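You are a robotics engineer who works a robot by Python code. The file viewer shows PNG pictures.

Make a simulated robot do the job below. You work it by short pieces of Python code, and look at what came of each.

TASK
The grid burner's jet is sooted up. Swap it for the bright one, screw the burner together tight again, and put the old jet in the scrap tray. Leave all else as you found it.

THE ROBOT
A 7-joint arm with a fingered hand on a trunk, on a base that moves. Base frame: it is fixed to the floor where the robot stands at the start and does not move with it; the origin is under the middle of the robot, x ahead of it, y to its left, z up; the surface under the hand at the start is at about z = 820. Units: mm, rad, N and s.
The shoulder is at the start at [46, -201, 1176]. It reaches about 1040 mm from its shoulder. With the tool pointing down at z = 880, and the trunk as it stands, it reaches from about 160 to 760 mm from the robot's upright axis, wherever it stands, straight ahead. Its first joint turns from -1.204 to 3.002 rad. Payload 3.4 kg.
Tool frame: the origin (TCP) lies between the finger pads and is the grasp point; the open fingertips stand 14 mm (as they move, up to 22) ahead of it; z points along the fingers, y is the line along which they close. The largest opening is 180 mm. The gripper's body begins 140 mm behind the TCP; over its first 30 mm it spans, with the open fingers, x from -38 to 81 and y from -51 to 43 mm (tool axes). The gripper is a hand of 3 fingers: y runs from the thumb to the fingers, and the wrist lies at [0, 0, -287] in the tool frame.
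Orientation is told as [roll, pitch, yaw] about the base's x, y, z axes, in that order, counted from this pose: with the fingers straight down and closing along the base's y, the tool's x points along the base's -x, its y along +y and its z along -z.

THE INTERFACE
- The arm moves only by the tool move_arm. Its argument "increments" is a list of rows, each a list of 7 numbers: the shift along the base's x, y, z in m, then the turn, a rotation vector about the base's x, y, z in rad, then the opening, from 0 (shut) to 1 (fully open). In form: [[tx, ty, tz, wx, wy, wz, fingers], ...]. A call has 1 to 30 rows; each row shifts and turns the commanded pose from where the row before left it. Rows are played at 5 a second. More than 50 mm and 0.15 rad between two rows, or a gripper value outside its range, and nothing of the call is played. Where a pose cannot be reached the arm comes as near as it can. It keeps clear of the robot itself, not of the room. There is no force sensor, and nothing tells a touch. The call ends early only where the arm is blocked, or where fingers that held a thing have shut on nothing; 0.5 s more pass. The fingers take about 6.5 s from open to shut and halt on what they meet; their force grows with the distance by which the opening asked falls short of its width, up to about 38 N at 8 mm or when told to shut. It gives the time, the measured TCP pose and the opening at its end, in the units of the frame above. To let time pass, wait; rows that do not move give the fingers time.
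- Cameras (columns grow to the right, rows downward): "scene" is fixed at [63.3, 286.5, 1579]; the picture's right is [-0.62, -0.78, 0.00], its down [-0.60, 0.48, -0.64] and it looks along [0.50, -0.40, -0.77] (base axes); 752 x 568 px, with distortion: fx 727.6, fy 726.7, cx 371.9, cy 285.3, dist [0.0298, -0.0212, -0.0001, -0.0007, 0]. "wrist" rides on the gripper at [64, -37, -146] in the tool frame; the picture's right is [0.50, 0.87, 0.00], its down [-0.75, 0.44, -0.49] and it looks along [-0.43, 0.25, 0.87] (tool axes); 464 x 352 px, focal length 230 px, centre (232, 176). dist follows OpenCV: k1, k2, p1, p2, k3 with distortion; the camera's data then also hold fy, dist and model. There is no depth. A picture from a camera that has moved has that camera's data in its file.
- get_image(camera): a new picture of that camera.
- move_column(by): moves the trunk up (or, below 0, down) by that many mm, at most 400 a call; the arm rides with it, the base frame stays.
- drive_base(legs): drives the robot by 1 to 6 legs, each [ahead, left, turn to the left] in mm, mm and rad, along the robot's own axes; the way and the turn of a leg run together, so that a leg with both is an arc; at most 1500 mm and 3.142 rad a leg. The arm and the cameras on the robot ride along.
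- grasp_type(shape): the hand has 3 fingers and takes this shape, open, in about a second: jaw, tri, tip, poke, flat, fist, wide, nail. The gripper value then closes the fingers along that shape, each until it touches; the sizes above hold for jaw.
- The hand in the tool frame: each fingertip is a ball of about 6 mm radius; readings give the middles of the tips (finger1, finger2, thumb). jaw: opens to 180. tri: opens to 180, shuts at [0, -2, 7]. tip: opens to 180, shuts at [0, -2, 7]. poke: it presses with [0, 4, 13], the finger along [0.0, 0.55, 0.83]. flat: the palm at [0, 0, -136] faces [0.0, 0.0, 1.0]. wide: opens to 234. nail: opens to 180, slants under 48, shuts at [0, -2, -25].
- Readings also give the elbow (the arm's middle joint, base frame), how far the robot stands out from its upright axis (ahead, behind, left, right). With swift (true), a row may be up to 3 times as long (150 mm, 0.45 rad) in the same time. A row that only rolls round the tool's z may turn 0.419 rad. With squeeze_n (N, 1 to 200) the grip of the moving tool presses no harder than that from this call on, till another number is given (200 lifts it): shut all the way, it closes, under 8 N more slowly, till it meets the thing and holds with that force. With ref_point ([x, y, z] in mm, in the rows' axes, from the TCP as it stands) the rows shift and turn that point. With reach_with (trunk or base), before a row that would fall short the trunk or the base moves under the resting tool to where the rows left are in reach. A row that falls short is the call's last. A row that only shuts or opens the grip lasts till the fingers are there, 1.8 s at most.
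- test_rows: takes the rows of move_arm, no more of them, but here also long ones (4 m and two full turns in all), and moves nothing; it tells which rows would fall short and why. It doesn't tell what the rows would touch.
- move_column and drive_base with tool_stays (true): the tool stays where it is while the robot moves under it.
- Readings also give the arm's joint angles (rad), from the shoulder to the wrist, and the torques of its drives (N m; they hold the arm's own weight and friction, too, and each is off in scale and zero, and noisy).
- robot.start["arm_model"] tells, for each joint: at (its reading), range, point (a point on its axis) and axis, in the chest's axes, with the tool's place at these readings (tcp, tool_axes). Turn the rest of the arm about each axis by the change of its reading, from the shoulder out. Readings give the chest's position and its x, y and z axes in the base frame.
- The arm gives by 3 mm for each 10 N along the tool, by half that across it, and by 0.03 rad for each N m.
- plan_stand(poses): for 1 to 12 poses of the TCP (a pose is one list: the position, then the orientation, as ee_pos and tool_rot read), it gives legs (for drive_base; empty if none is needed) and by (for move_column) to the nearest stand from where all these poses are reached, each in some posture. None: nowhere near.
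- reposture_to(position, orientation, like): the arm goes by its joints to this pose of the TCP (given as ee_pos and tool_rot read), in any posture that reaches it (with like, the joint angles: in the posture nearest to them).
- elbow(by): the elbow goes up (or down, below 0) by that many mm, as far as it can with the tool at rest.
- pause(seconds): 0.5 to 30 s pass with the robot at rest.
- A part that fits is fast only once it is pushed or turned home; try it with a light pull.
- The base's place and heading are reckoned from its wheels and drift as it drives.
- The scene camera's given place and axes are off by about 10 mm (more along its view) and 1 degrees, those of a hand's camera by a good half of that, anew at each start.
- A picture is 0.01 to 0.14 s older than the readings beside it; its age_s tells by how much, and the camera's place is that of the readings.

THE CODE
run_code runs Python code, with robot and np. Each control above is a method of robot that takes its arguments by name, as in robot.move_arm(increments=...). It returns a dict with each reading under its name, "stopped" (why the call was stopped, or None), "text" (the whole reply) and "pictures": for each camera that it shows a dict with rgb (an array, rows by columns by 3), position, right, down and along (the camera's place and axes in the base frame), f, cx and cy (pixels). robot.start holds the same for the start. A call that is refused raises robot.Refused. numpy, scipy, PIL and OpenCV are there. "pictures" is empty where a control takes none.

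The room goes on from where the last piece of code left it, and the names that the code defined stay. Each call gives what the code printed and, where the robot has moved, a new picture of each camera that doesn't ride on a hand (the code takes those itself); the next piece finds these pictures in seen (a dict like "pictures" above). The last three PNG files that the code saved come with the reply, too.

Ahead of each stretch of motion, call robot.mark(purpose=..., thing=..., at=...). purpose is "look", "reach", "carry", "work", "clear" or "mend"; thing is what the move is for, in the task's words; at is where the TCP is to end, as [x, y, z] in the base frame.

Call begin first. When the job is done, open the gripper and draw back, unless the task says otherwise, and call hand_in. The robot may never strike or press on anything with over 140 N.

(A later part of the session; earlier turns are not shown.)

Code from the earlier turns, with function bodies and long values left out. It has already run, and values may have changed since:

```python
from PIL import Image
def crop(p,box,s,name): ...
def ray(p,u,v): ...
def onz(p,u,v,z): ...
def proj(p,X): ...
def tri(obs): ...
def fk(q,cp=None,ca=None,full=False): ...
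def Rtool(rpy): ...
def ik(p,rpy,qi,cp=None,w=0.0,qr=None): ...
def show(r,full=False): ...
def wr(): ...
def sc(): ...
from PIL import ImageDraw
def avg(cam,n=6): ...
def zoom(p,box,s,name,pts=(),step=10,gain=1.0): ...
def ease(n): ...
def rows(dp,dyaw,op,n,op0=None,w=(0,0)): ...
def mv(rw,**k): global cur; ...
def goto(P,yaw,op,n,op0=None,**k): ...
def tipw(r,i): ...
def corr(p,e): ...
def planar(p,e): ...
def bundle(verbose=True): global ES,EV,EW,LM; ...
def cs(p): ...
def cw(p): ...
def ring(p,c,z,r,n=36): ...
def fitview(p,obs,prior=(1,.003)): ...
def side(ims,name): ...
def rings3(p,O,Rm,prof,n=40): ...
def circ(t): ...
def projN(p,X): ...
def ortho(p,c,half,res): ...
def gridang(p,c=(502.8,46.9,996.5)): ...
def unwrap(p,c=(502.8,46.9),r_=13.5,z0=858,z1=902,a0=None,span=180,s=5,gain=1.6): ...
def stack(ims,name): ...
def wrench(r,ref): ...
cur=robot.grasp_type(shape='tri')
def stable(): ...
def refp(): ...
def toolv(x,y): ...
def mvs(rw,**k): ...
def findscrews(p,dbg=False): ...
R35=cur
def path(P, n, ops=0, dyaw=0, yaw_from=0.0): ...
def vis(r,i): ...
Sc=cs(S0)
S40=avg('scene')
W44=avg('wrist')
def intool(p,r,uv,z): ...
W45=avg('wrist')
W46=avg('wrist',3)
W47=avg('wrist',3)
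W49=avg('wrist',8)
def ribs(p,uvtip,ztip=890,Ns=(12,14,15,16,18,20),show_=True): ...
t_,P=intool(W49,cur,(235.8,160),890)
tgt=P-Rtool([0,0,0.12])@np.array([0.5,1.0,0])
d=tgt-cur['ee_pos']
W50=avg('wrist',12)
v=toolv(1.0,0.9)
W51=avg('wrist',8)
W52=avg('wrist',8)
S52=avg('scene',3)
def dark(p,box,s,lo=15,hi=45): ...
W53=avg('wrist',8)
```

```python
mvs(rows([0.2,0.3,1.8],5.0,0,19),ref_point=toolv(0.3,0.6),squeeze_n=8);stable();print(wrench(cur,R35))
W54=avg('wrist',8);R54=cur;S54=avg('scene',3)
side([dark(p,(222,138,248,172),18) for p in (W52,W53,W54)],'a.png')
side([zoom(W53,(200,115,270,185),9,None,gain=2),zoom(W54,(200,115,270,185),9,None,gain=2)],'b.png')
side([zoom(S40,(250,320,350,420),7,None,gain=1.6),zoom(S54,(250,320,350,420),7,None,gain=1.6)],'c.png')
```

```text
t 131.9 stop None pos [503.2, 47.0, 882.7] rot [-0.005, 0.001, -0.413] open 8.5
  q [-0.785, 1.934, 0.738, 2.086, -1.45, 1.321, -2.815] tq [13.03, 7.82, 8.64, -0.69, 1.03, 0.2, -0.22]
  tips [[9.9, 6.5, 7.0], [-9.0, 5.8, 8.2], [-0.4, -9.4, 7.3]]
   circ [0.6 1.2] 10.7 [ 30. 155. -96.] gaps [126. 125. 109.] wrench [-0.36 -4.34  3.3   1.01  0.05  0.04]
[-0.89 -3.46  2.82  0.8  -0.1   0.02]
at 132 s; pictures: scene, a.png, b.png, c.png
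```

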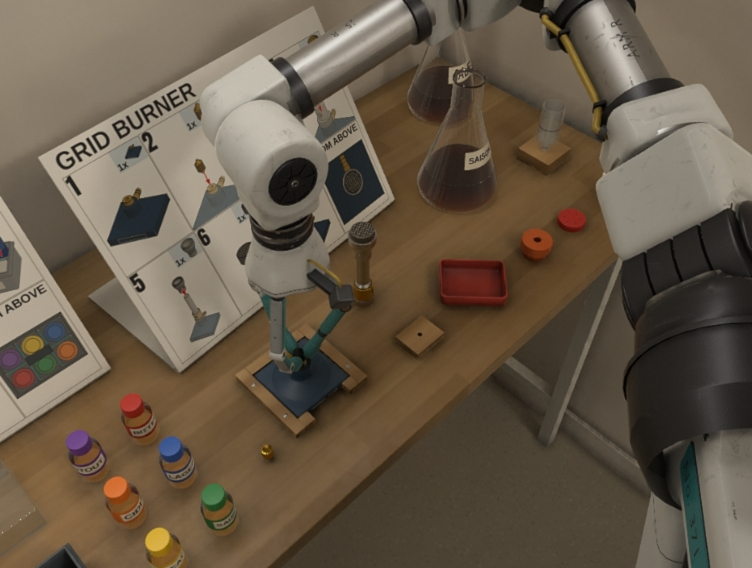

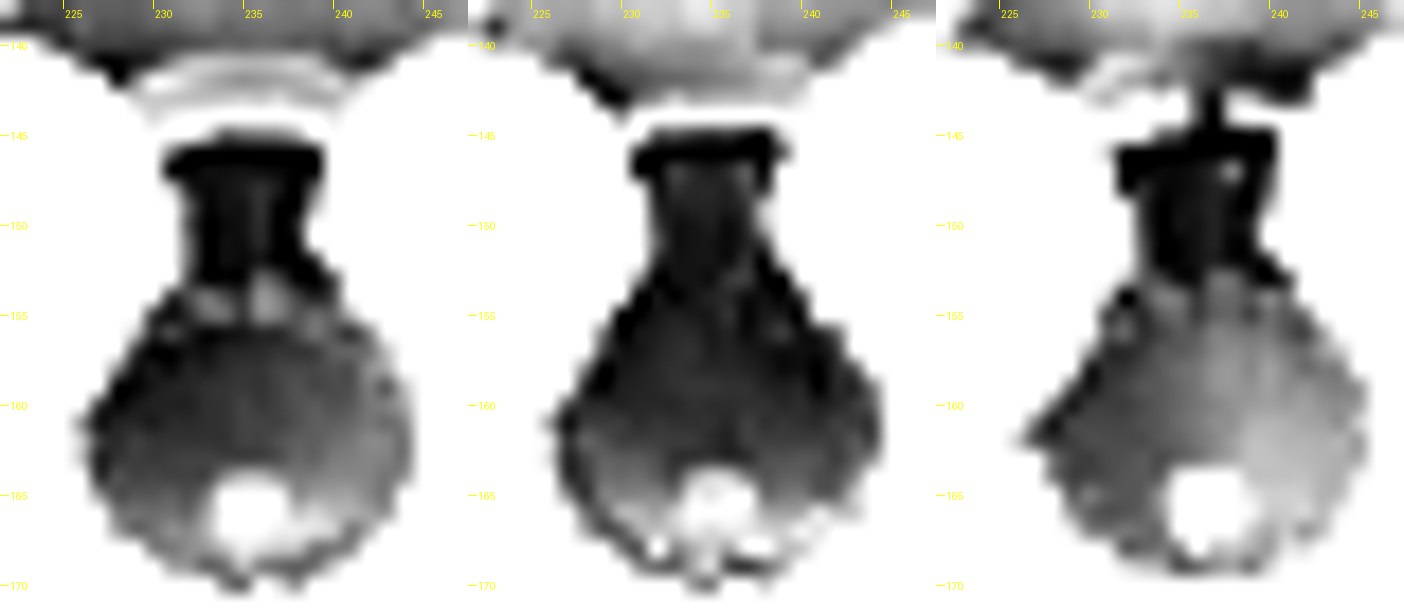

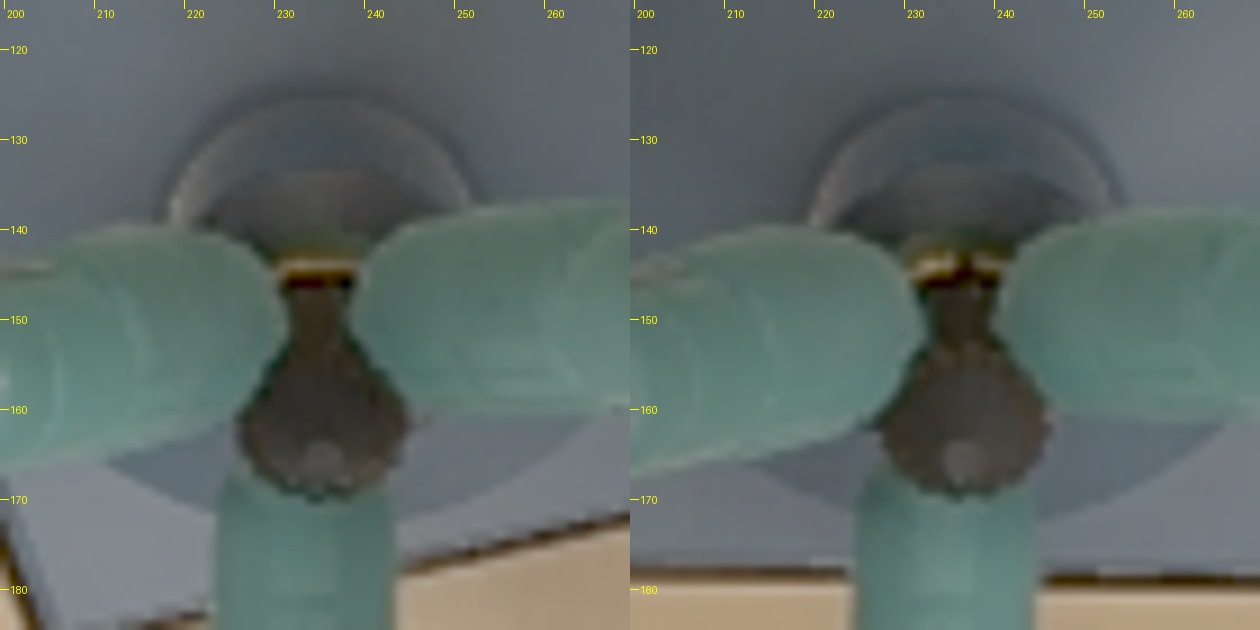

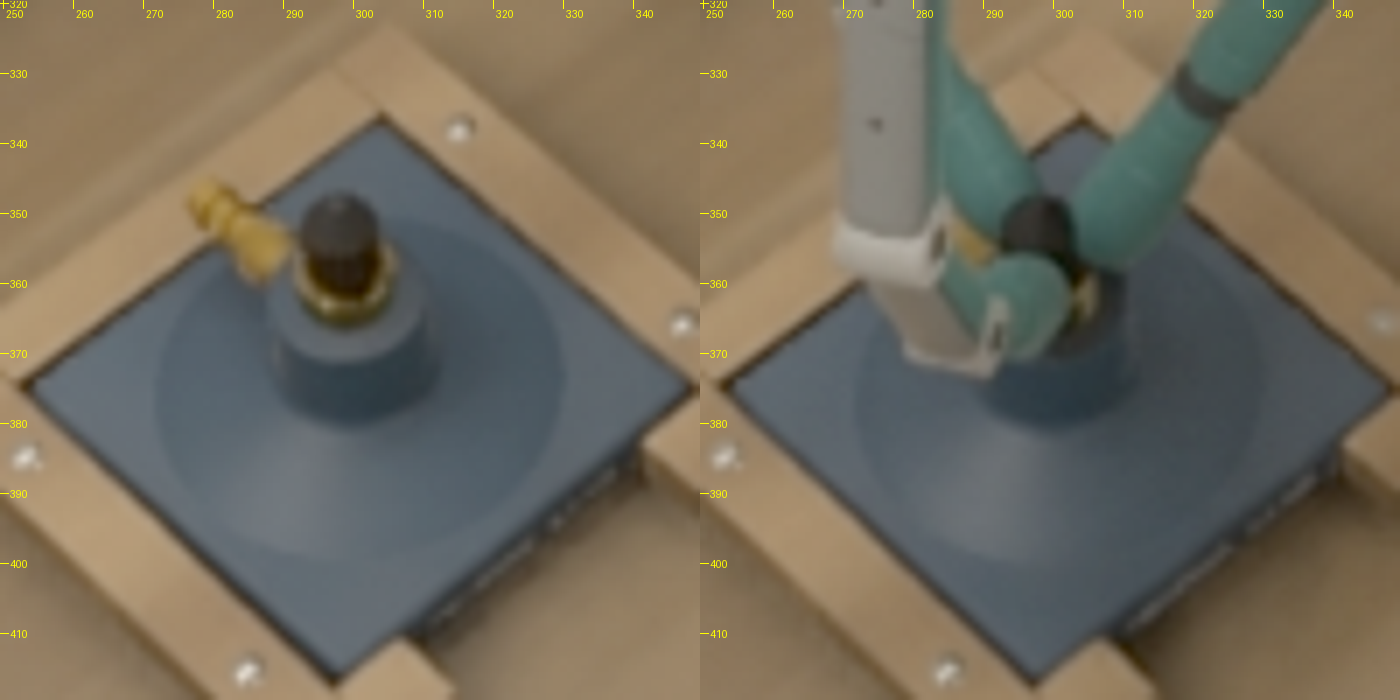

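```python
mv([[0,0,-0.0005,0,0,0,0],[0,0,0,0,0,0,22/180]])
R55=cur;print(wrench(R54,R55))
robot.mark(purpose='reach',thing='old jet',at=[503.5,47,884])
mvs(rows([0,0.6,-0.4],-5.75,22,18),ref_point=toolv(0.3,0.6))
W56=avg('wrist',12);R56=cur;REF=cur;S56=avg('scene',4)
side([zoom(W50,(205,120,265,185),11,None,gain=2),zoom(W56,(205,120,265,185),11,None,gain=2)],'b.png')
```

```text
t 133.3 stop None pos [502.8, 45.8, 883.9] rot [-0.007, 0.002, -0.416] open 22.0
  q [-0.784, 1.934, 0.738, 2.084, -1.449, 1.323, -2.817] tq [12.72, 8.65, 7.99, -0.52, 0.81, -0.01, -0.24]
  tips [[15.3, 9.3, 6.6], [-15.1, 9.1, 7.4], [0.1, -17.4, 6.9]]
[ 0.34 -1.9   2.45  0.35  0.21 -0.02]
t 137.4 stop None pos [502.9, 48.0, 883.8] rot [0.004, 0.0, 0.12] open 22.5
  q [-0.588, 2.025, 0.478, 2.091, -1.379, 1.19, 2.906] tq [13.14, 10.12, 7.43, -1.17, 0.82, -0.02, -0.15]
  tips [[15.3, 9.3, 6.6], [-15.1, 9.1, 7.4], [0.1, -17.4, 6.9]]
at 137 s; pictures: scene, b.png
```

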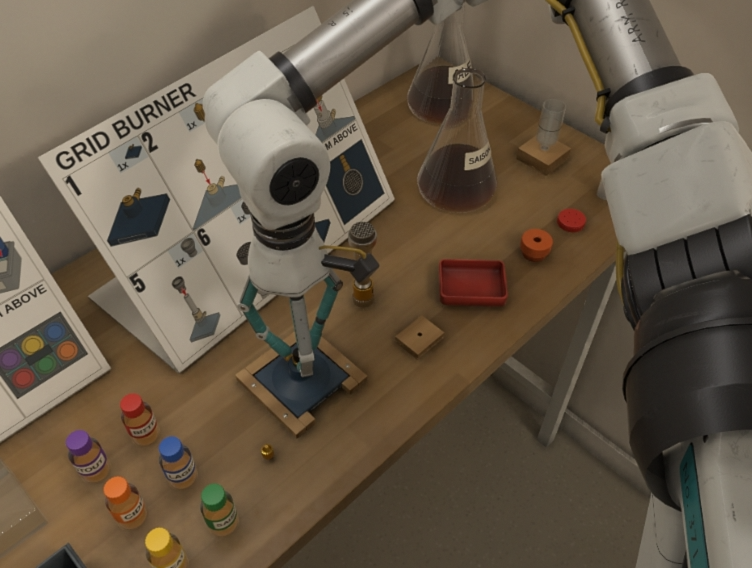

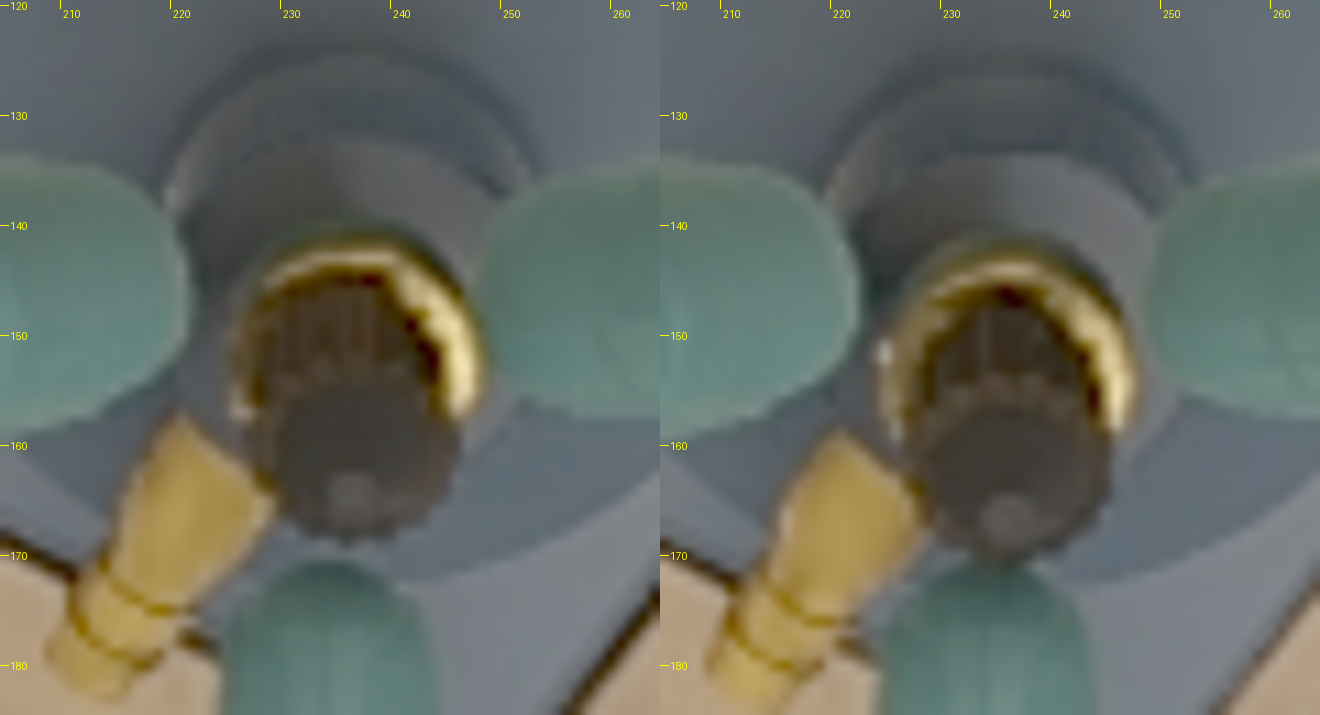

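```python
v=toolv(0.0,0.9)
mv([[v[0]/1000,v[1]/1000,0.0002,0,0,0,22/180],[0,0,0,0,0,0,0.0]],squeeze_n=7.5)
W57=avg('wrist',4);R57=cur
robot.mark(purpose='work',thing='old jet',at=[503.3,47.5,886])
if stable():
    mvs(rows([0,-0.3,2.4],5.75,0,20),ref_point=toolv(0.0,0.9));stable();print(wrench(cur,R55))
W58=avg('wrist',8);R58=cur;S58=avg('scene',3)
side([zoom(W57,(200,115,270,185),9,None,gain=2),zoom(W58,(200,115,270,185),9,None,gain=2)],'b.png')
side([zoom(S54,(270,330,330,390),10,None,gain=1.6),zoom(S58,(270,330,330,390),10,None,gain=1.6)],'c.png')
```

```text
t 139.1 stop None pos [504.0, 47.0, 883.4] rot [0.004, 0.0, 0.122] open 8.6
  q [-0.59, 2.03, 0.482, 2.091, -1.375, 1.189, 2.906] tq [13.1, 10.2, 8.2, -0.77, 1.04, -0.38, -0.18]
  tips [[10.5, 4.6, 7.1], [-10.4, 6.2, 7.0], [0.4, -9.5, 7.6]]
   circ [-0.2  1.6] 11.1 [ 15. 156. -87.] gaps [102. 141. 117.] wrench [-0.96  1.45  0.31 -0.03 -0.11  0.03]
t 143.7 stop None pos [503.2, 47.6, 883.9] rot [-0.006, 0.002, -0.413] open 8.5
  q [-0.766, 1.944, 0.717, 2.084, -1.44, 1.312, -2.815] tq [13.41, 8.98, 9.0, -0.63, 1.2, -0.36, -0.22]
  tips [[10.5, 4.6, 7.1], [-8.8, 5.9, 6.2], [0.4, -9.5, 7.6]]
   circ [0.6 1. ] 10.5 [ 20. 153. -91.] gaps [111. 133. 116.] wrench [-0.81 -0.95  2.54  0.64  0.03  0.07]
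[-0.3   1.57  2.06 -0.08  0.11 -0.02]
at 144 s; pictures: scene, b.png, c.png
```

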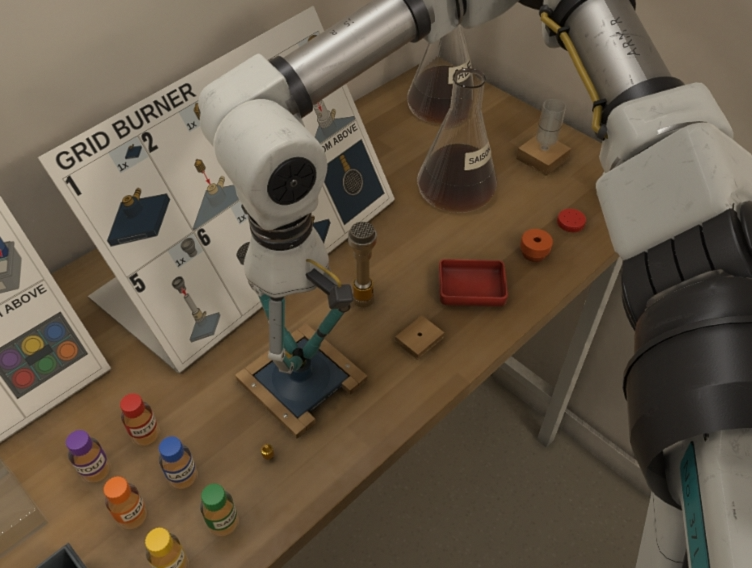

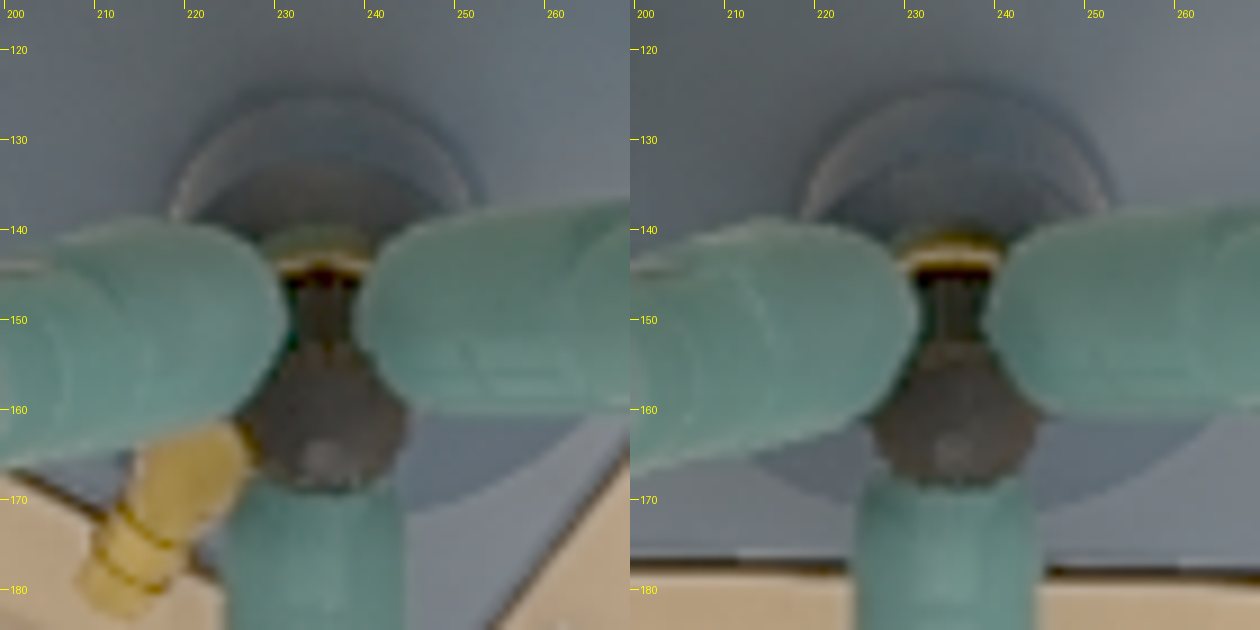

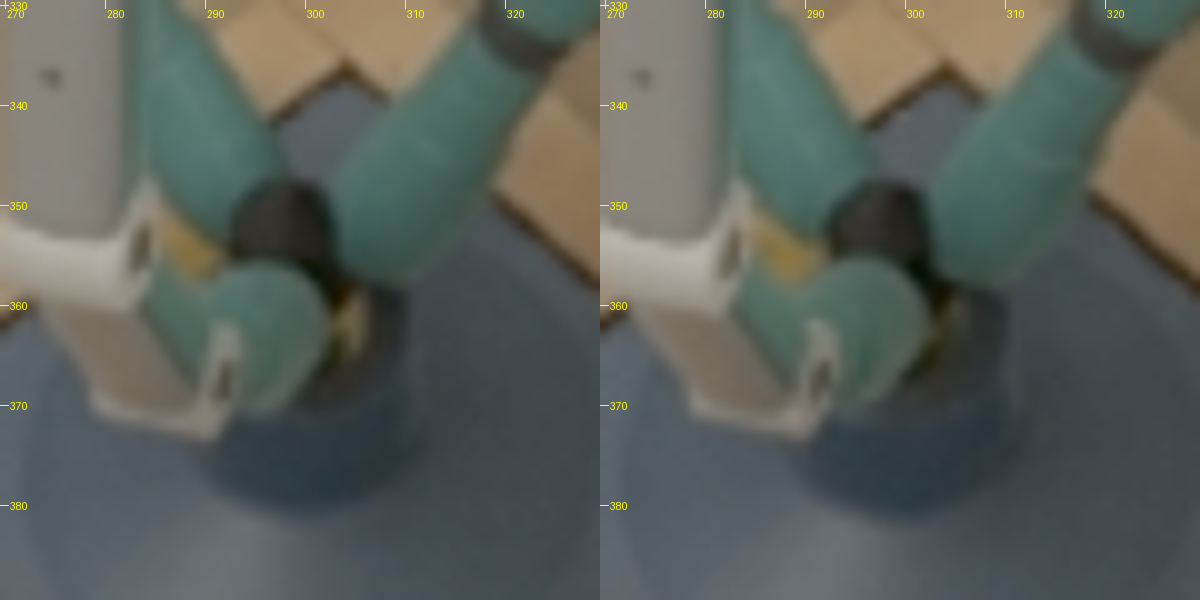

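```python
for p,uv in ((W44,(232.7,153.5)),(W45,(232,160.3)),(W49,(235.8,160)),(W50,(236.3,164.7)),(W56,(236.0,166.4))):
    print(ribs(p,uv,Ns=(15,16,17,18),show_=False)['far'])
def topview(p,uv,z=890,dz=6,lo=None,rng_=26):
    c=cw(p);P=onz(c,*uv,z);im,X,Y=ortho(c,[P[0],P[1],z-dz],9,0.06);g=im.astype(float).mean(2)
    lo=np.percentile(g[X*X+Y*Y<40],1)-2
    a=(np.clip((g-lo)/rng_,0,1)*255).astype(np.uint8);I=Image.fromarray(np.dstack([a]*3));d=ImageDraw.Draw(I)
    for k in range(16):
        an=np.radians(3+22.5*k);d.line([150+np.cos(an)*125,150-np.sin(an)*125,150+np.cos(an)*145,150-np.sin(an)*145],fill='red')
    return I
L=[(W45,(232,160.3)),(W49,(235.8,160)),(W50,(236.3,164.7)),(W56,(236.0,166.4)),(W47,(235.2,162))]
L2=[(W51,(235.3,165.7)),(W52,(235.2,166)),(W53,(235.2,165.8)),(W54,(236.3,165.5)),(W57,(235.2,165.2)),(W58,(235.6,164.8))]
side([topview(*a,rng_=34) for a in L],'a.png');side([topview(*a) for a in L2],'b.png')
```

```text
{15: (5.7, 21.0), 16: (7.9, 21.3), 17: (9.1, 0.5), 18: (8.8, 1.9)}
{15: (7.6, 22.2), 16: (9.3, 0.6), 17: (9.7, 2.7), 18: (8.5, 4.7)}
{15: (9.6, 21.3), 16: (10.3, 3.2), 17: (9.3, 8.5), 18: (7.0, 13.5)}
{15: (11.3, 0.5), 16: (12.8, 2.9), 17: (12.1, 4.8), 18: (9.3, 6.5)}
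{15: (11.2, 8.8), 16: (12.2, 10.8), 17: (11.1, 12.4), 18: (8.3, 13.6)}
at 144 s; pictures: a.png, b.png
```

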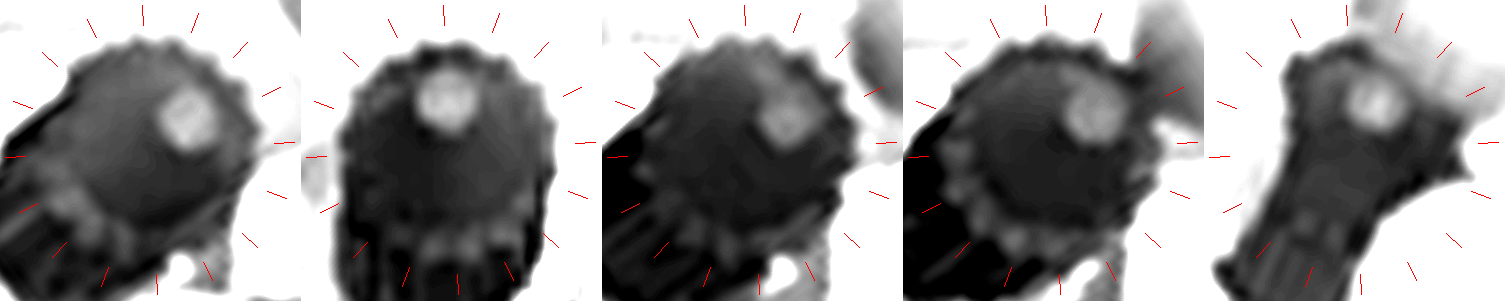

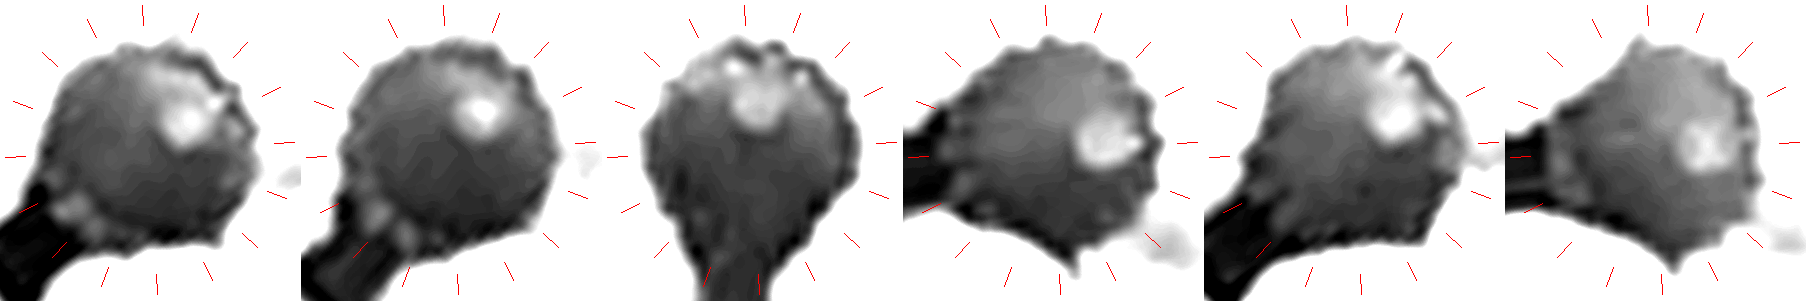

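```python
mv([[0,0,-0.001,0,0,0,0],[0,0,0,0,0,0,22/180]])
R59=cur;print(wrench(R58,R59))
robot.mark(purpose='reach',thing='old jet',at=[503.3,47.5,884])
mvs(rows([0,0.2,-0.6],-5.75,22,18),ref_point=toolv(0.0,0.9))
W60=avg('wrist',12);R60=cur;REF=cur
side([zoom(p,(210,125,260,180),10,None,gain=2) for p in (W50,W56,W60)],'b.png')
```

```text
t 145.0 stop None pos [503.2, 47.4, 883.6] rot [-0.004, 0.002, -0.413] open 21.2
  q [-0.766, 1.943, 0.716, 2.084, -1.44, 1.312, -2.815] tq [12.54, 8.03, 7.93, -0.6, 0.79, 0.02, -0.21]
  tips [[15.1, 9.0, 7.2], [-14.8, 8.8, 7.7], [-0.1, -18.1, 8.6]]
[-0.6   2.54  2.23 -0.32  0.02  0.01]
t 149.2 stop None pos [503.1, 47.4, 883.9] rot [0.001, -0.001, 0.122] open 21.2
  q [-0.592, 2.033, 0.482, 2.093, -1.379, 1.187, 2.913] tq [13.37, 9.78, 7.36, -0.71, 0.82, 0.0, -0.17]
  tips [[15.1, 9.0, 7.2], [-14.8, 8.8, 7.7], [-0.1, -18.1, 8.6]]
at 149 s; pictures: scene, b.png
```

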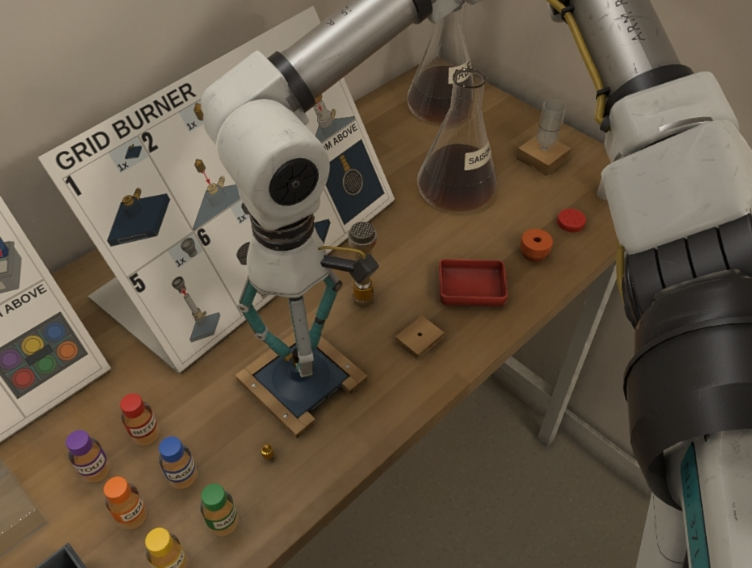

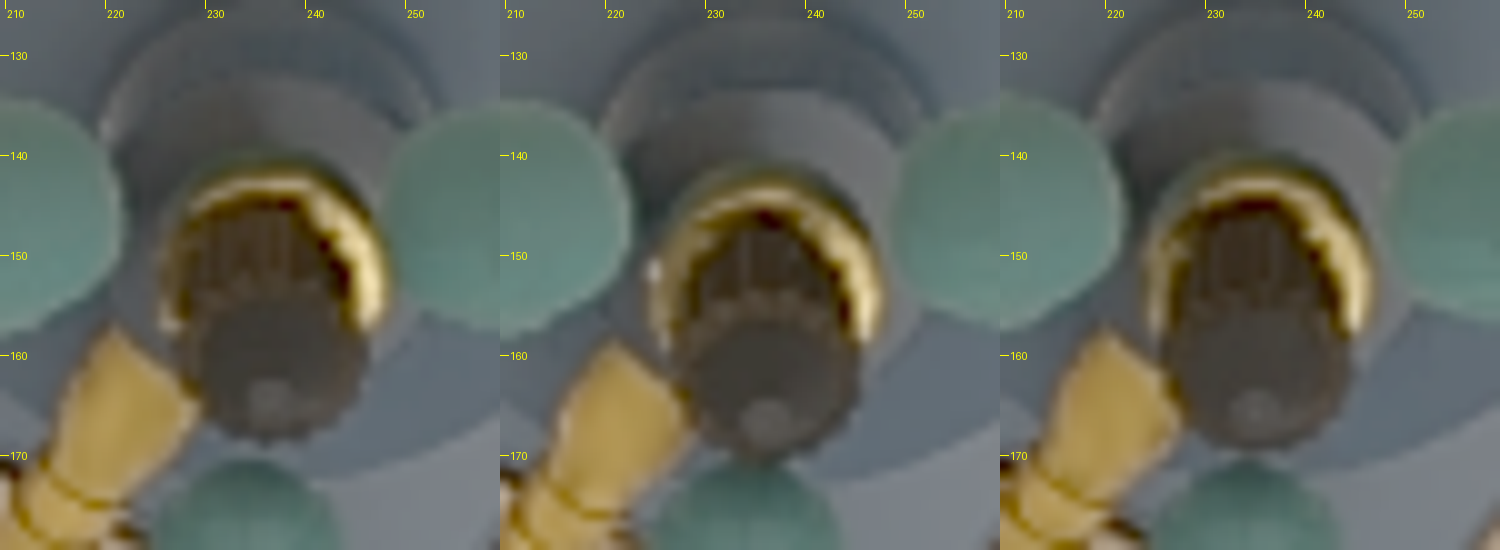

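```python
mv([[0,0,0,0,0,0,0.0]],squeeze_n=7.5)
W61=avg('wrist',4);R61=cur
robot.mark(purpose='work',thing='old jet',at=[503.3,47.5,887])
if stable():
    mvs(rows([0,0,2.2],1.9,0,9),ref_point=toolv(0.2,0.7));stable()
W62=avg('wrist',8);R62=cur;S62=avg('scene',3)
side([zoom(p,(210,125,260,180),10,None,gain=2) for p in (W61,W62)],'b.png')
side([zoom(S40,(270,330,330,390),10,None,gain=1.6),zoom(S62,(270,330,330,390),10,None,gain=1.6)],'c.png')
```

```text
t 150.5 stop None pos [503.4, 47.2, 883.4] rot [0.001, -0.001, 0.124] open 8.9
  q [-0.593, 2.032, 0.482, 2.093, -1.379, 1.187, 2.911] tq [13.47, 9.86, 8.06, -0.47, 0.99, -0.1, -0.17]
  tips [[10.0, 5.3, 6.5], [-10.2, 5.6, 6.7], [-0.5, -9.8, 7.4]]
   circ [-0.2  1.2] 11.0 [ 22. 156. -92.] gaps [114. 134. 112.] wrench [-0.66  0.52  1.12 -0.03 -0.09  0.  ]
t 152.9 stop None pos [504.1, 49.1, 885.3] rot [0.002, -0.004, 2.023] open 7.8
  q [-0.661, 1.988, 0.585, 2.086, -1.405, 1.248, 1.019] tq [14.02, 9.13, 8.53, -0.82, 1.11, 0.07, -0.24]
  tips [[8.9, 5.2, 6.5], [-9.6, 6.1, 8.4], [0.0, -8.8, 7.0]]
   circ [-0.6  1.4] 10.2 [ 22. 152. -87.] gaps [109. 130. 121.] wrench [ 0.18 -1.28  3.38  0.32  0.2   0.07]
at 153 s; pictures: scene, b.png, c.png
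```

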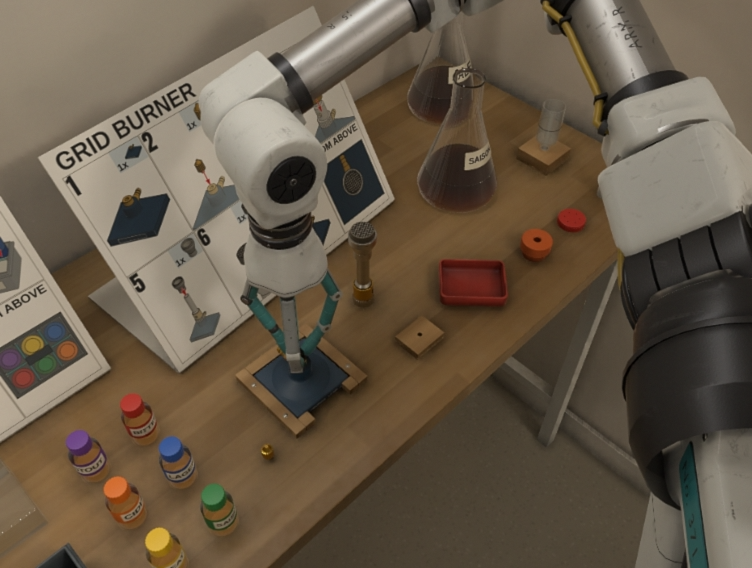

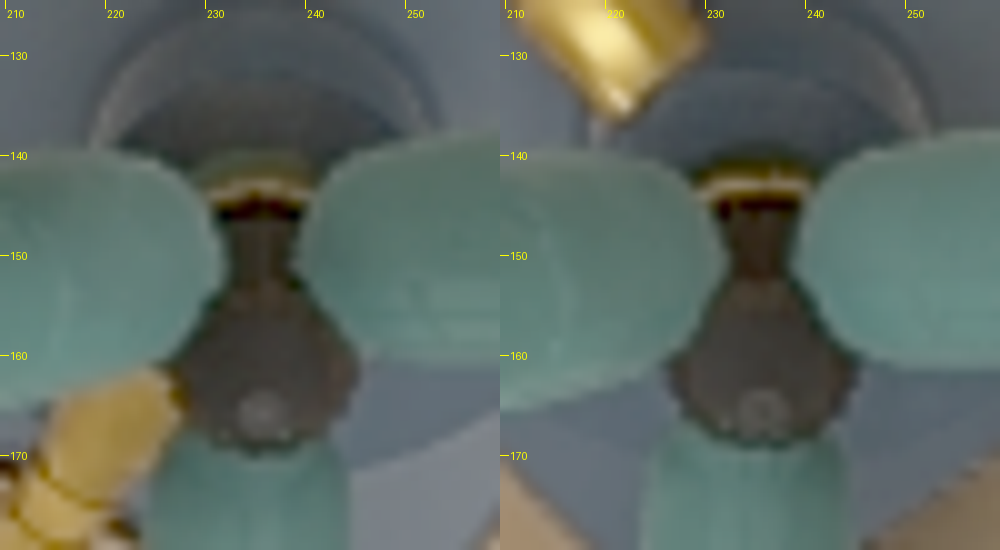

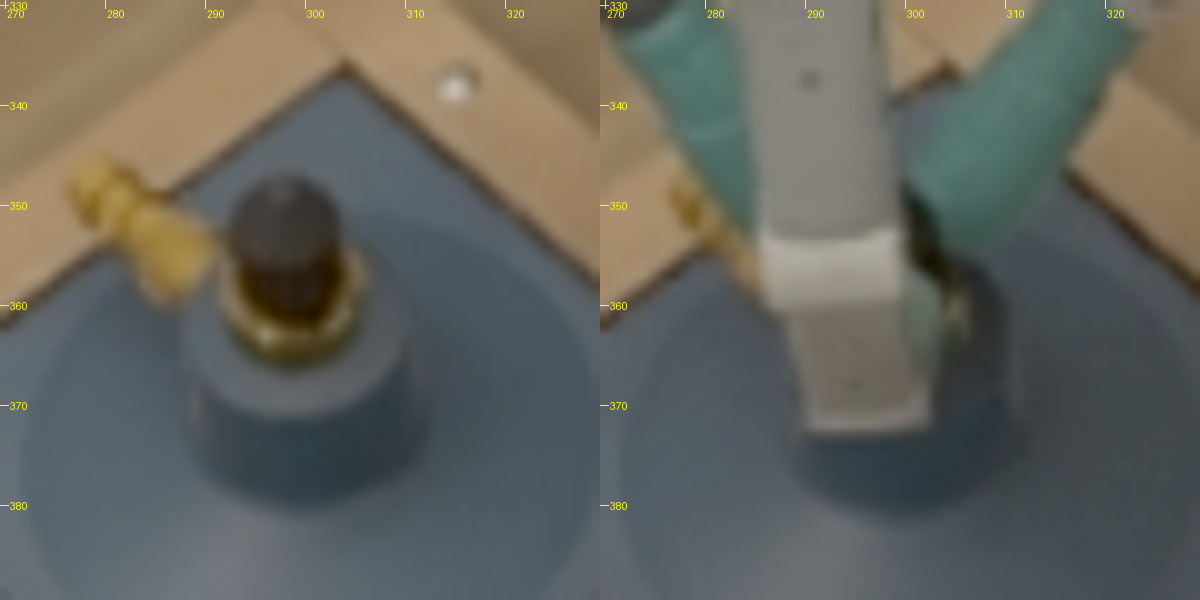

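```python
mvs(rows([0,0,0.8],3.9,0,14),ref_point=toolv(0.2,0.7));stable();print(wrench(cur,R59))
W63=avg('wrist',8);R63=cur;S63=avg('scene',3)
side([zoom(p,(210,125,260,180),10,None,gain=2) for p in (W58,W62,W63)],'b.png')
side([zoom(S58,(270,330,330,390),10,None,gain=1.6),zoom(S63,(270,330,330,390),10,None,gain=1.6)],'c.png')
```

```text
t 156.1 stop None pos [502.9, 46.7, 886.8] rot [-0.004, -0.001, -0.366] open 7.7
  q [-0.782, 1.936, 0.749, 2.087, -1.447, 1.332, -2.859] tq [14.91, 9.05, 9.56, -0.2, 1.11, -0.04, -0.24]
  tips [[8.9, 5.2, 6.5], [-10.0, 5.3, 7.9], [0.0, -8.8, 7.0]]
   circ [-0.6  1.4] 10.2 [ 22. 157. -87.] gaps [109. 135. 116.] wrench [-0.72 -1.73  5.52  0.55 -0.19  0.07]
[-1.15  0.95  5.29 -0.21 -0.34  0.03]
at 156 s; pictures: scene, b.png, c.png
```

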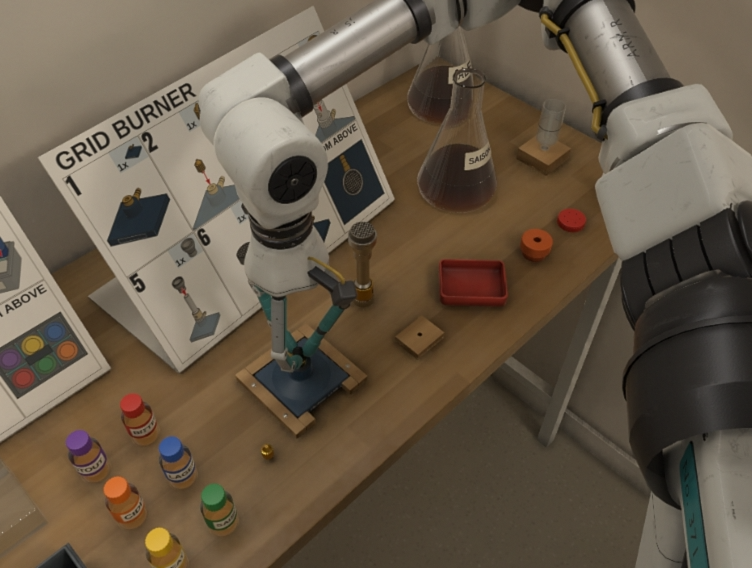

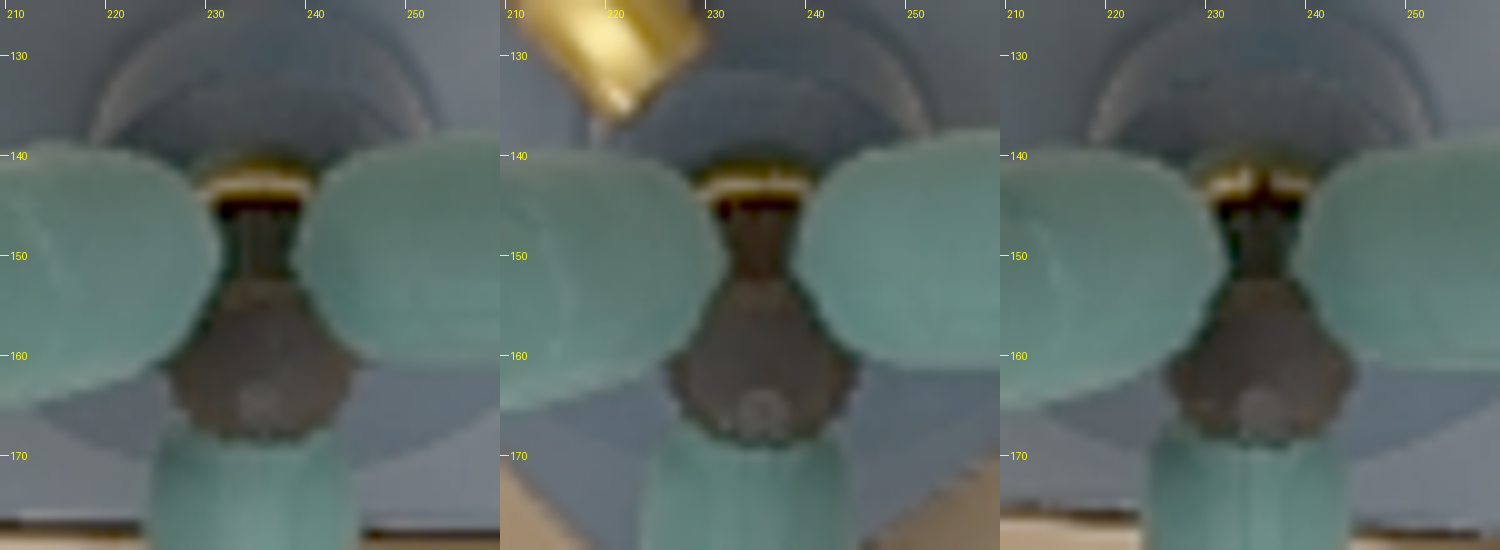

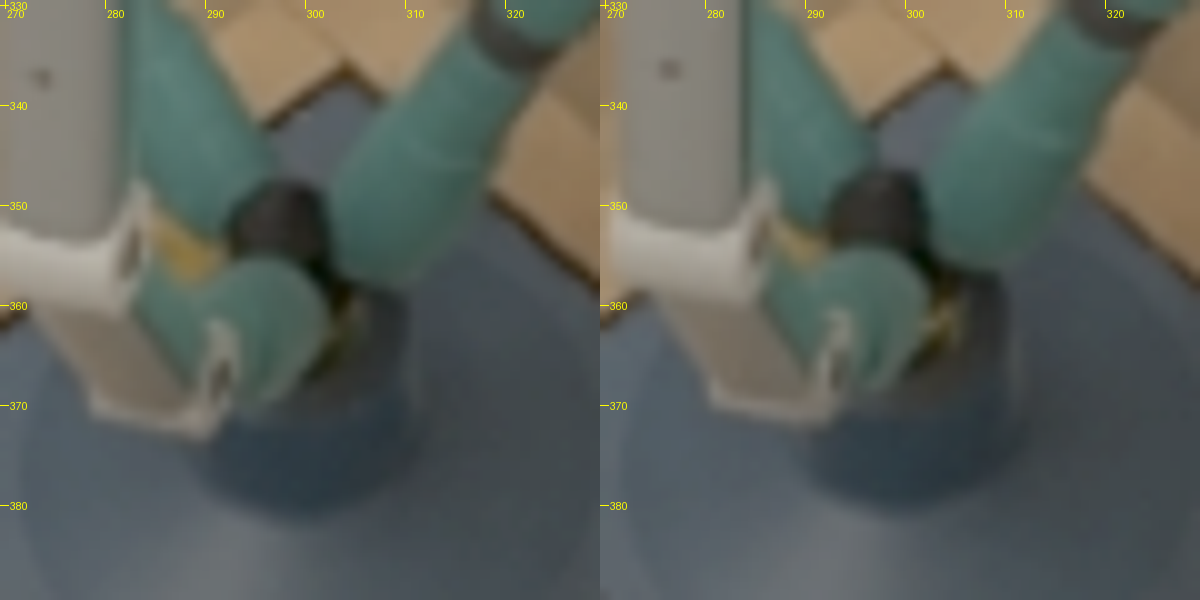

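```python
mv([[0,0,-0.002,0,0,0,0],[0,0,0,0,0,0,22/180]])
R64=cur;print(wrench(R63,R64))
robot.mark(purpose='reach',thing='old jet',at=[503.3,47.5,884.5])
mvs(rows([0,0,-0.4],-5.75,22,18),ref_point=toolv(0.2,0.7))
W65=avg('wrist',12);R65=cur;REF=cur
side([zoom(p,(210,125,260,180),10,None,gain=2) for p in (W50,W60,W65)],'b.png')
```

```text
t 157.4 stop None pos [502.9, 46.6, 886.7] rot [-0.004, -0.001, -0.366] open 20.5
  q [-0.782, 1.936, 0.747, 2.086, -1.447, 1.33, -2.859] tq [12.48, 7.73, 7.82, -0.67, 0.79, -0.01, -0.22]
  tips [[15.0, 8.2, 8.2], [-15.3, 9.4, 6.9], [0.1, -18.7, 8.1]]
[-1.38  1.3   5.57 -0.34 -0.43  0.02]
t 161.6 stop None pos [502.7, 47.2, 886.7] rot [-0.001, -0.002, 0.172] open 20.8
  q [-0.595, 2.028, 0.492, 2.089, -1.377, 1.197, 2.862] tq [13.44, 9.26, 7.23, -0.91, 0.69, 0.05, -0.17]
  tips [[15.0, 8.2, 8.2], [-15.3, 9.4, 6.9], [0.1, -18.7, 8.1]]
at 162 s; pictures: scene, b.png
```

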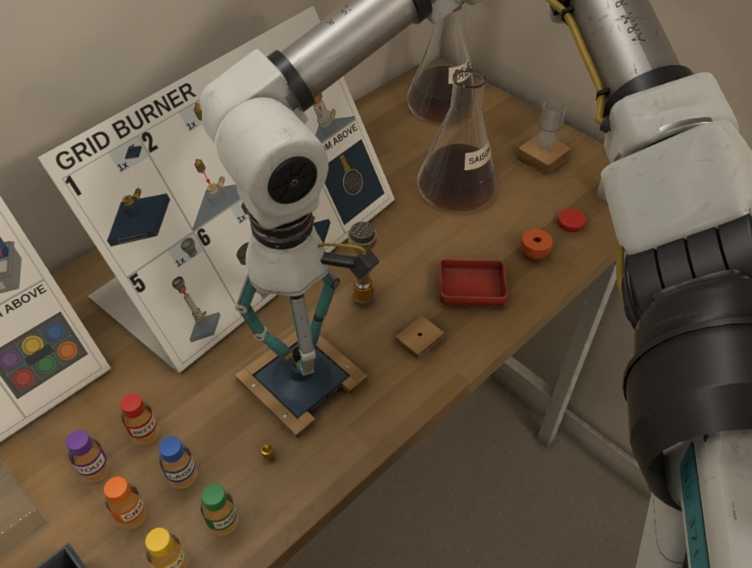

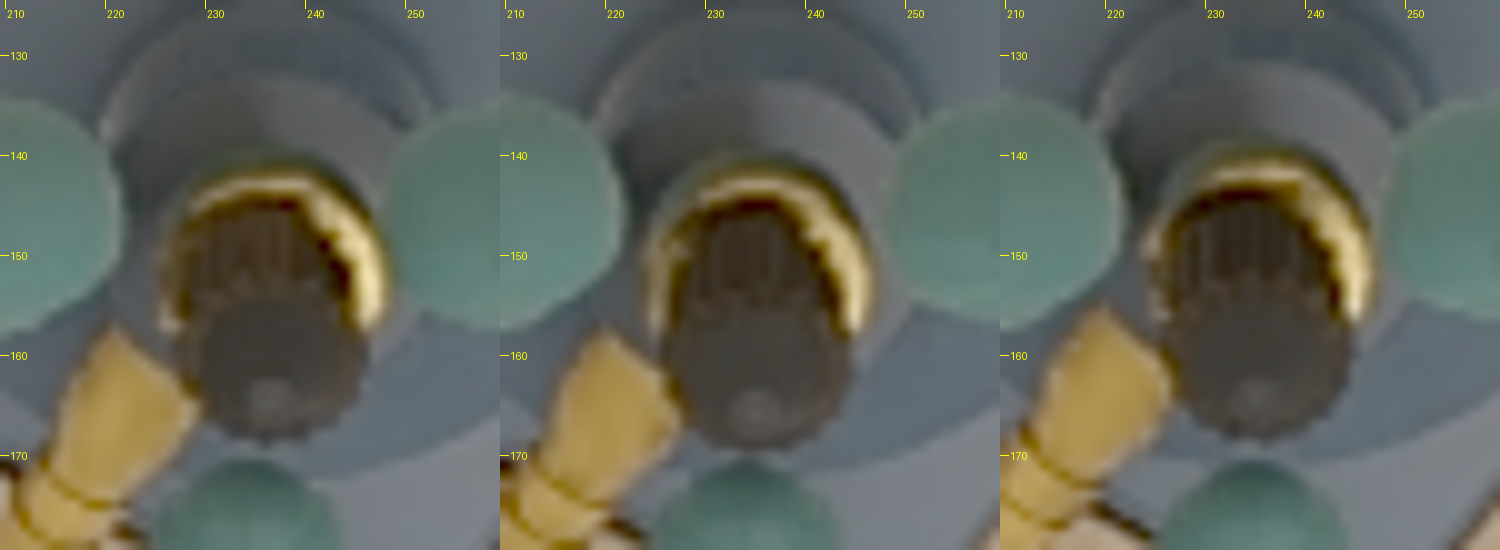

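```python
mv([[0,0,-0.0012,0,0,0,21/180],[0,0,0,0,0,0,0.0]],squeeze_n=7.5)
W66=avg('wrist',4);R66=cur
robot.mark(purpose='work',thing='old jet',at=[503.3,47.5,887])
if stable():
    mvs(rows([0,0,3.0],2.3,0,10),ref_point=toolv(0.2,0.7));stable()
W67=avg('wrist',8);R67=cur;S67=avg('scene',3)
side([zoom(p,(210,125,260,180),10,None,gain=2) for p in (W66,W67)],'b.png')
side([zoom(S40,(270,330,330,390),10,None,gain=1.6),zoom(S67,(270,330,330,390),10,None,gain=1.6)],'c.png')
```

```text
t 162.9 stop None pos [504.1, 47.2, 885.1] rot [-0.001, 0.0, 0.174] open 8.5
  q [-0.599, 2.03, 0.49, 2.087, -1.379, 1.194, 2.859] tq [13.59, 10.06, 7.94, -1.26, 0.71, -0.11, -0.23]
  tips [[10.4, 5.5, 6.2], [-8.6, 5.8, 6.8], [-0.9, -9.8, 6.9]]
   circ [0.8 0.8] 10.7 [ 26. 152. -99.] gaps [125. 126. 109.] wrench [ 0.35  1.72  0.98 -0.34  0.01  0.06]
t 165.4 stop None pos [503.7, 48.5, 887.8] rot [0.002, -0.003, 2.468] open 7.3
  q [-0.679, 1.979, 0.614, 2.08, -1.403, 1.267, 0.571] tq [13.45, 8.96, 7.94, -0.97, 0.78, -0.03, -0.23]
  tips [[10.5, 5.4, 7.6], [-8.5, 5.6, 7.5], [0.1, -10.4, 7.3]]
   circ [0.9 0.4] 10.8 [ 28. 151. -94.] gaps [122. 123. 115.] wrench [ 0.16 -0.16  1.14  0.14  0.08  0.06]
at 165 s; pictures: scene, b.png, c.png
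```

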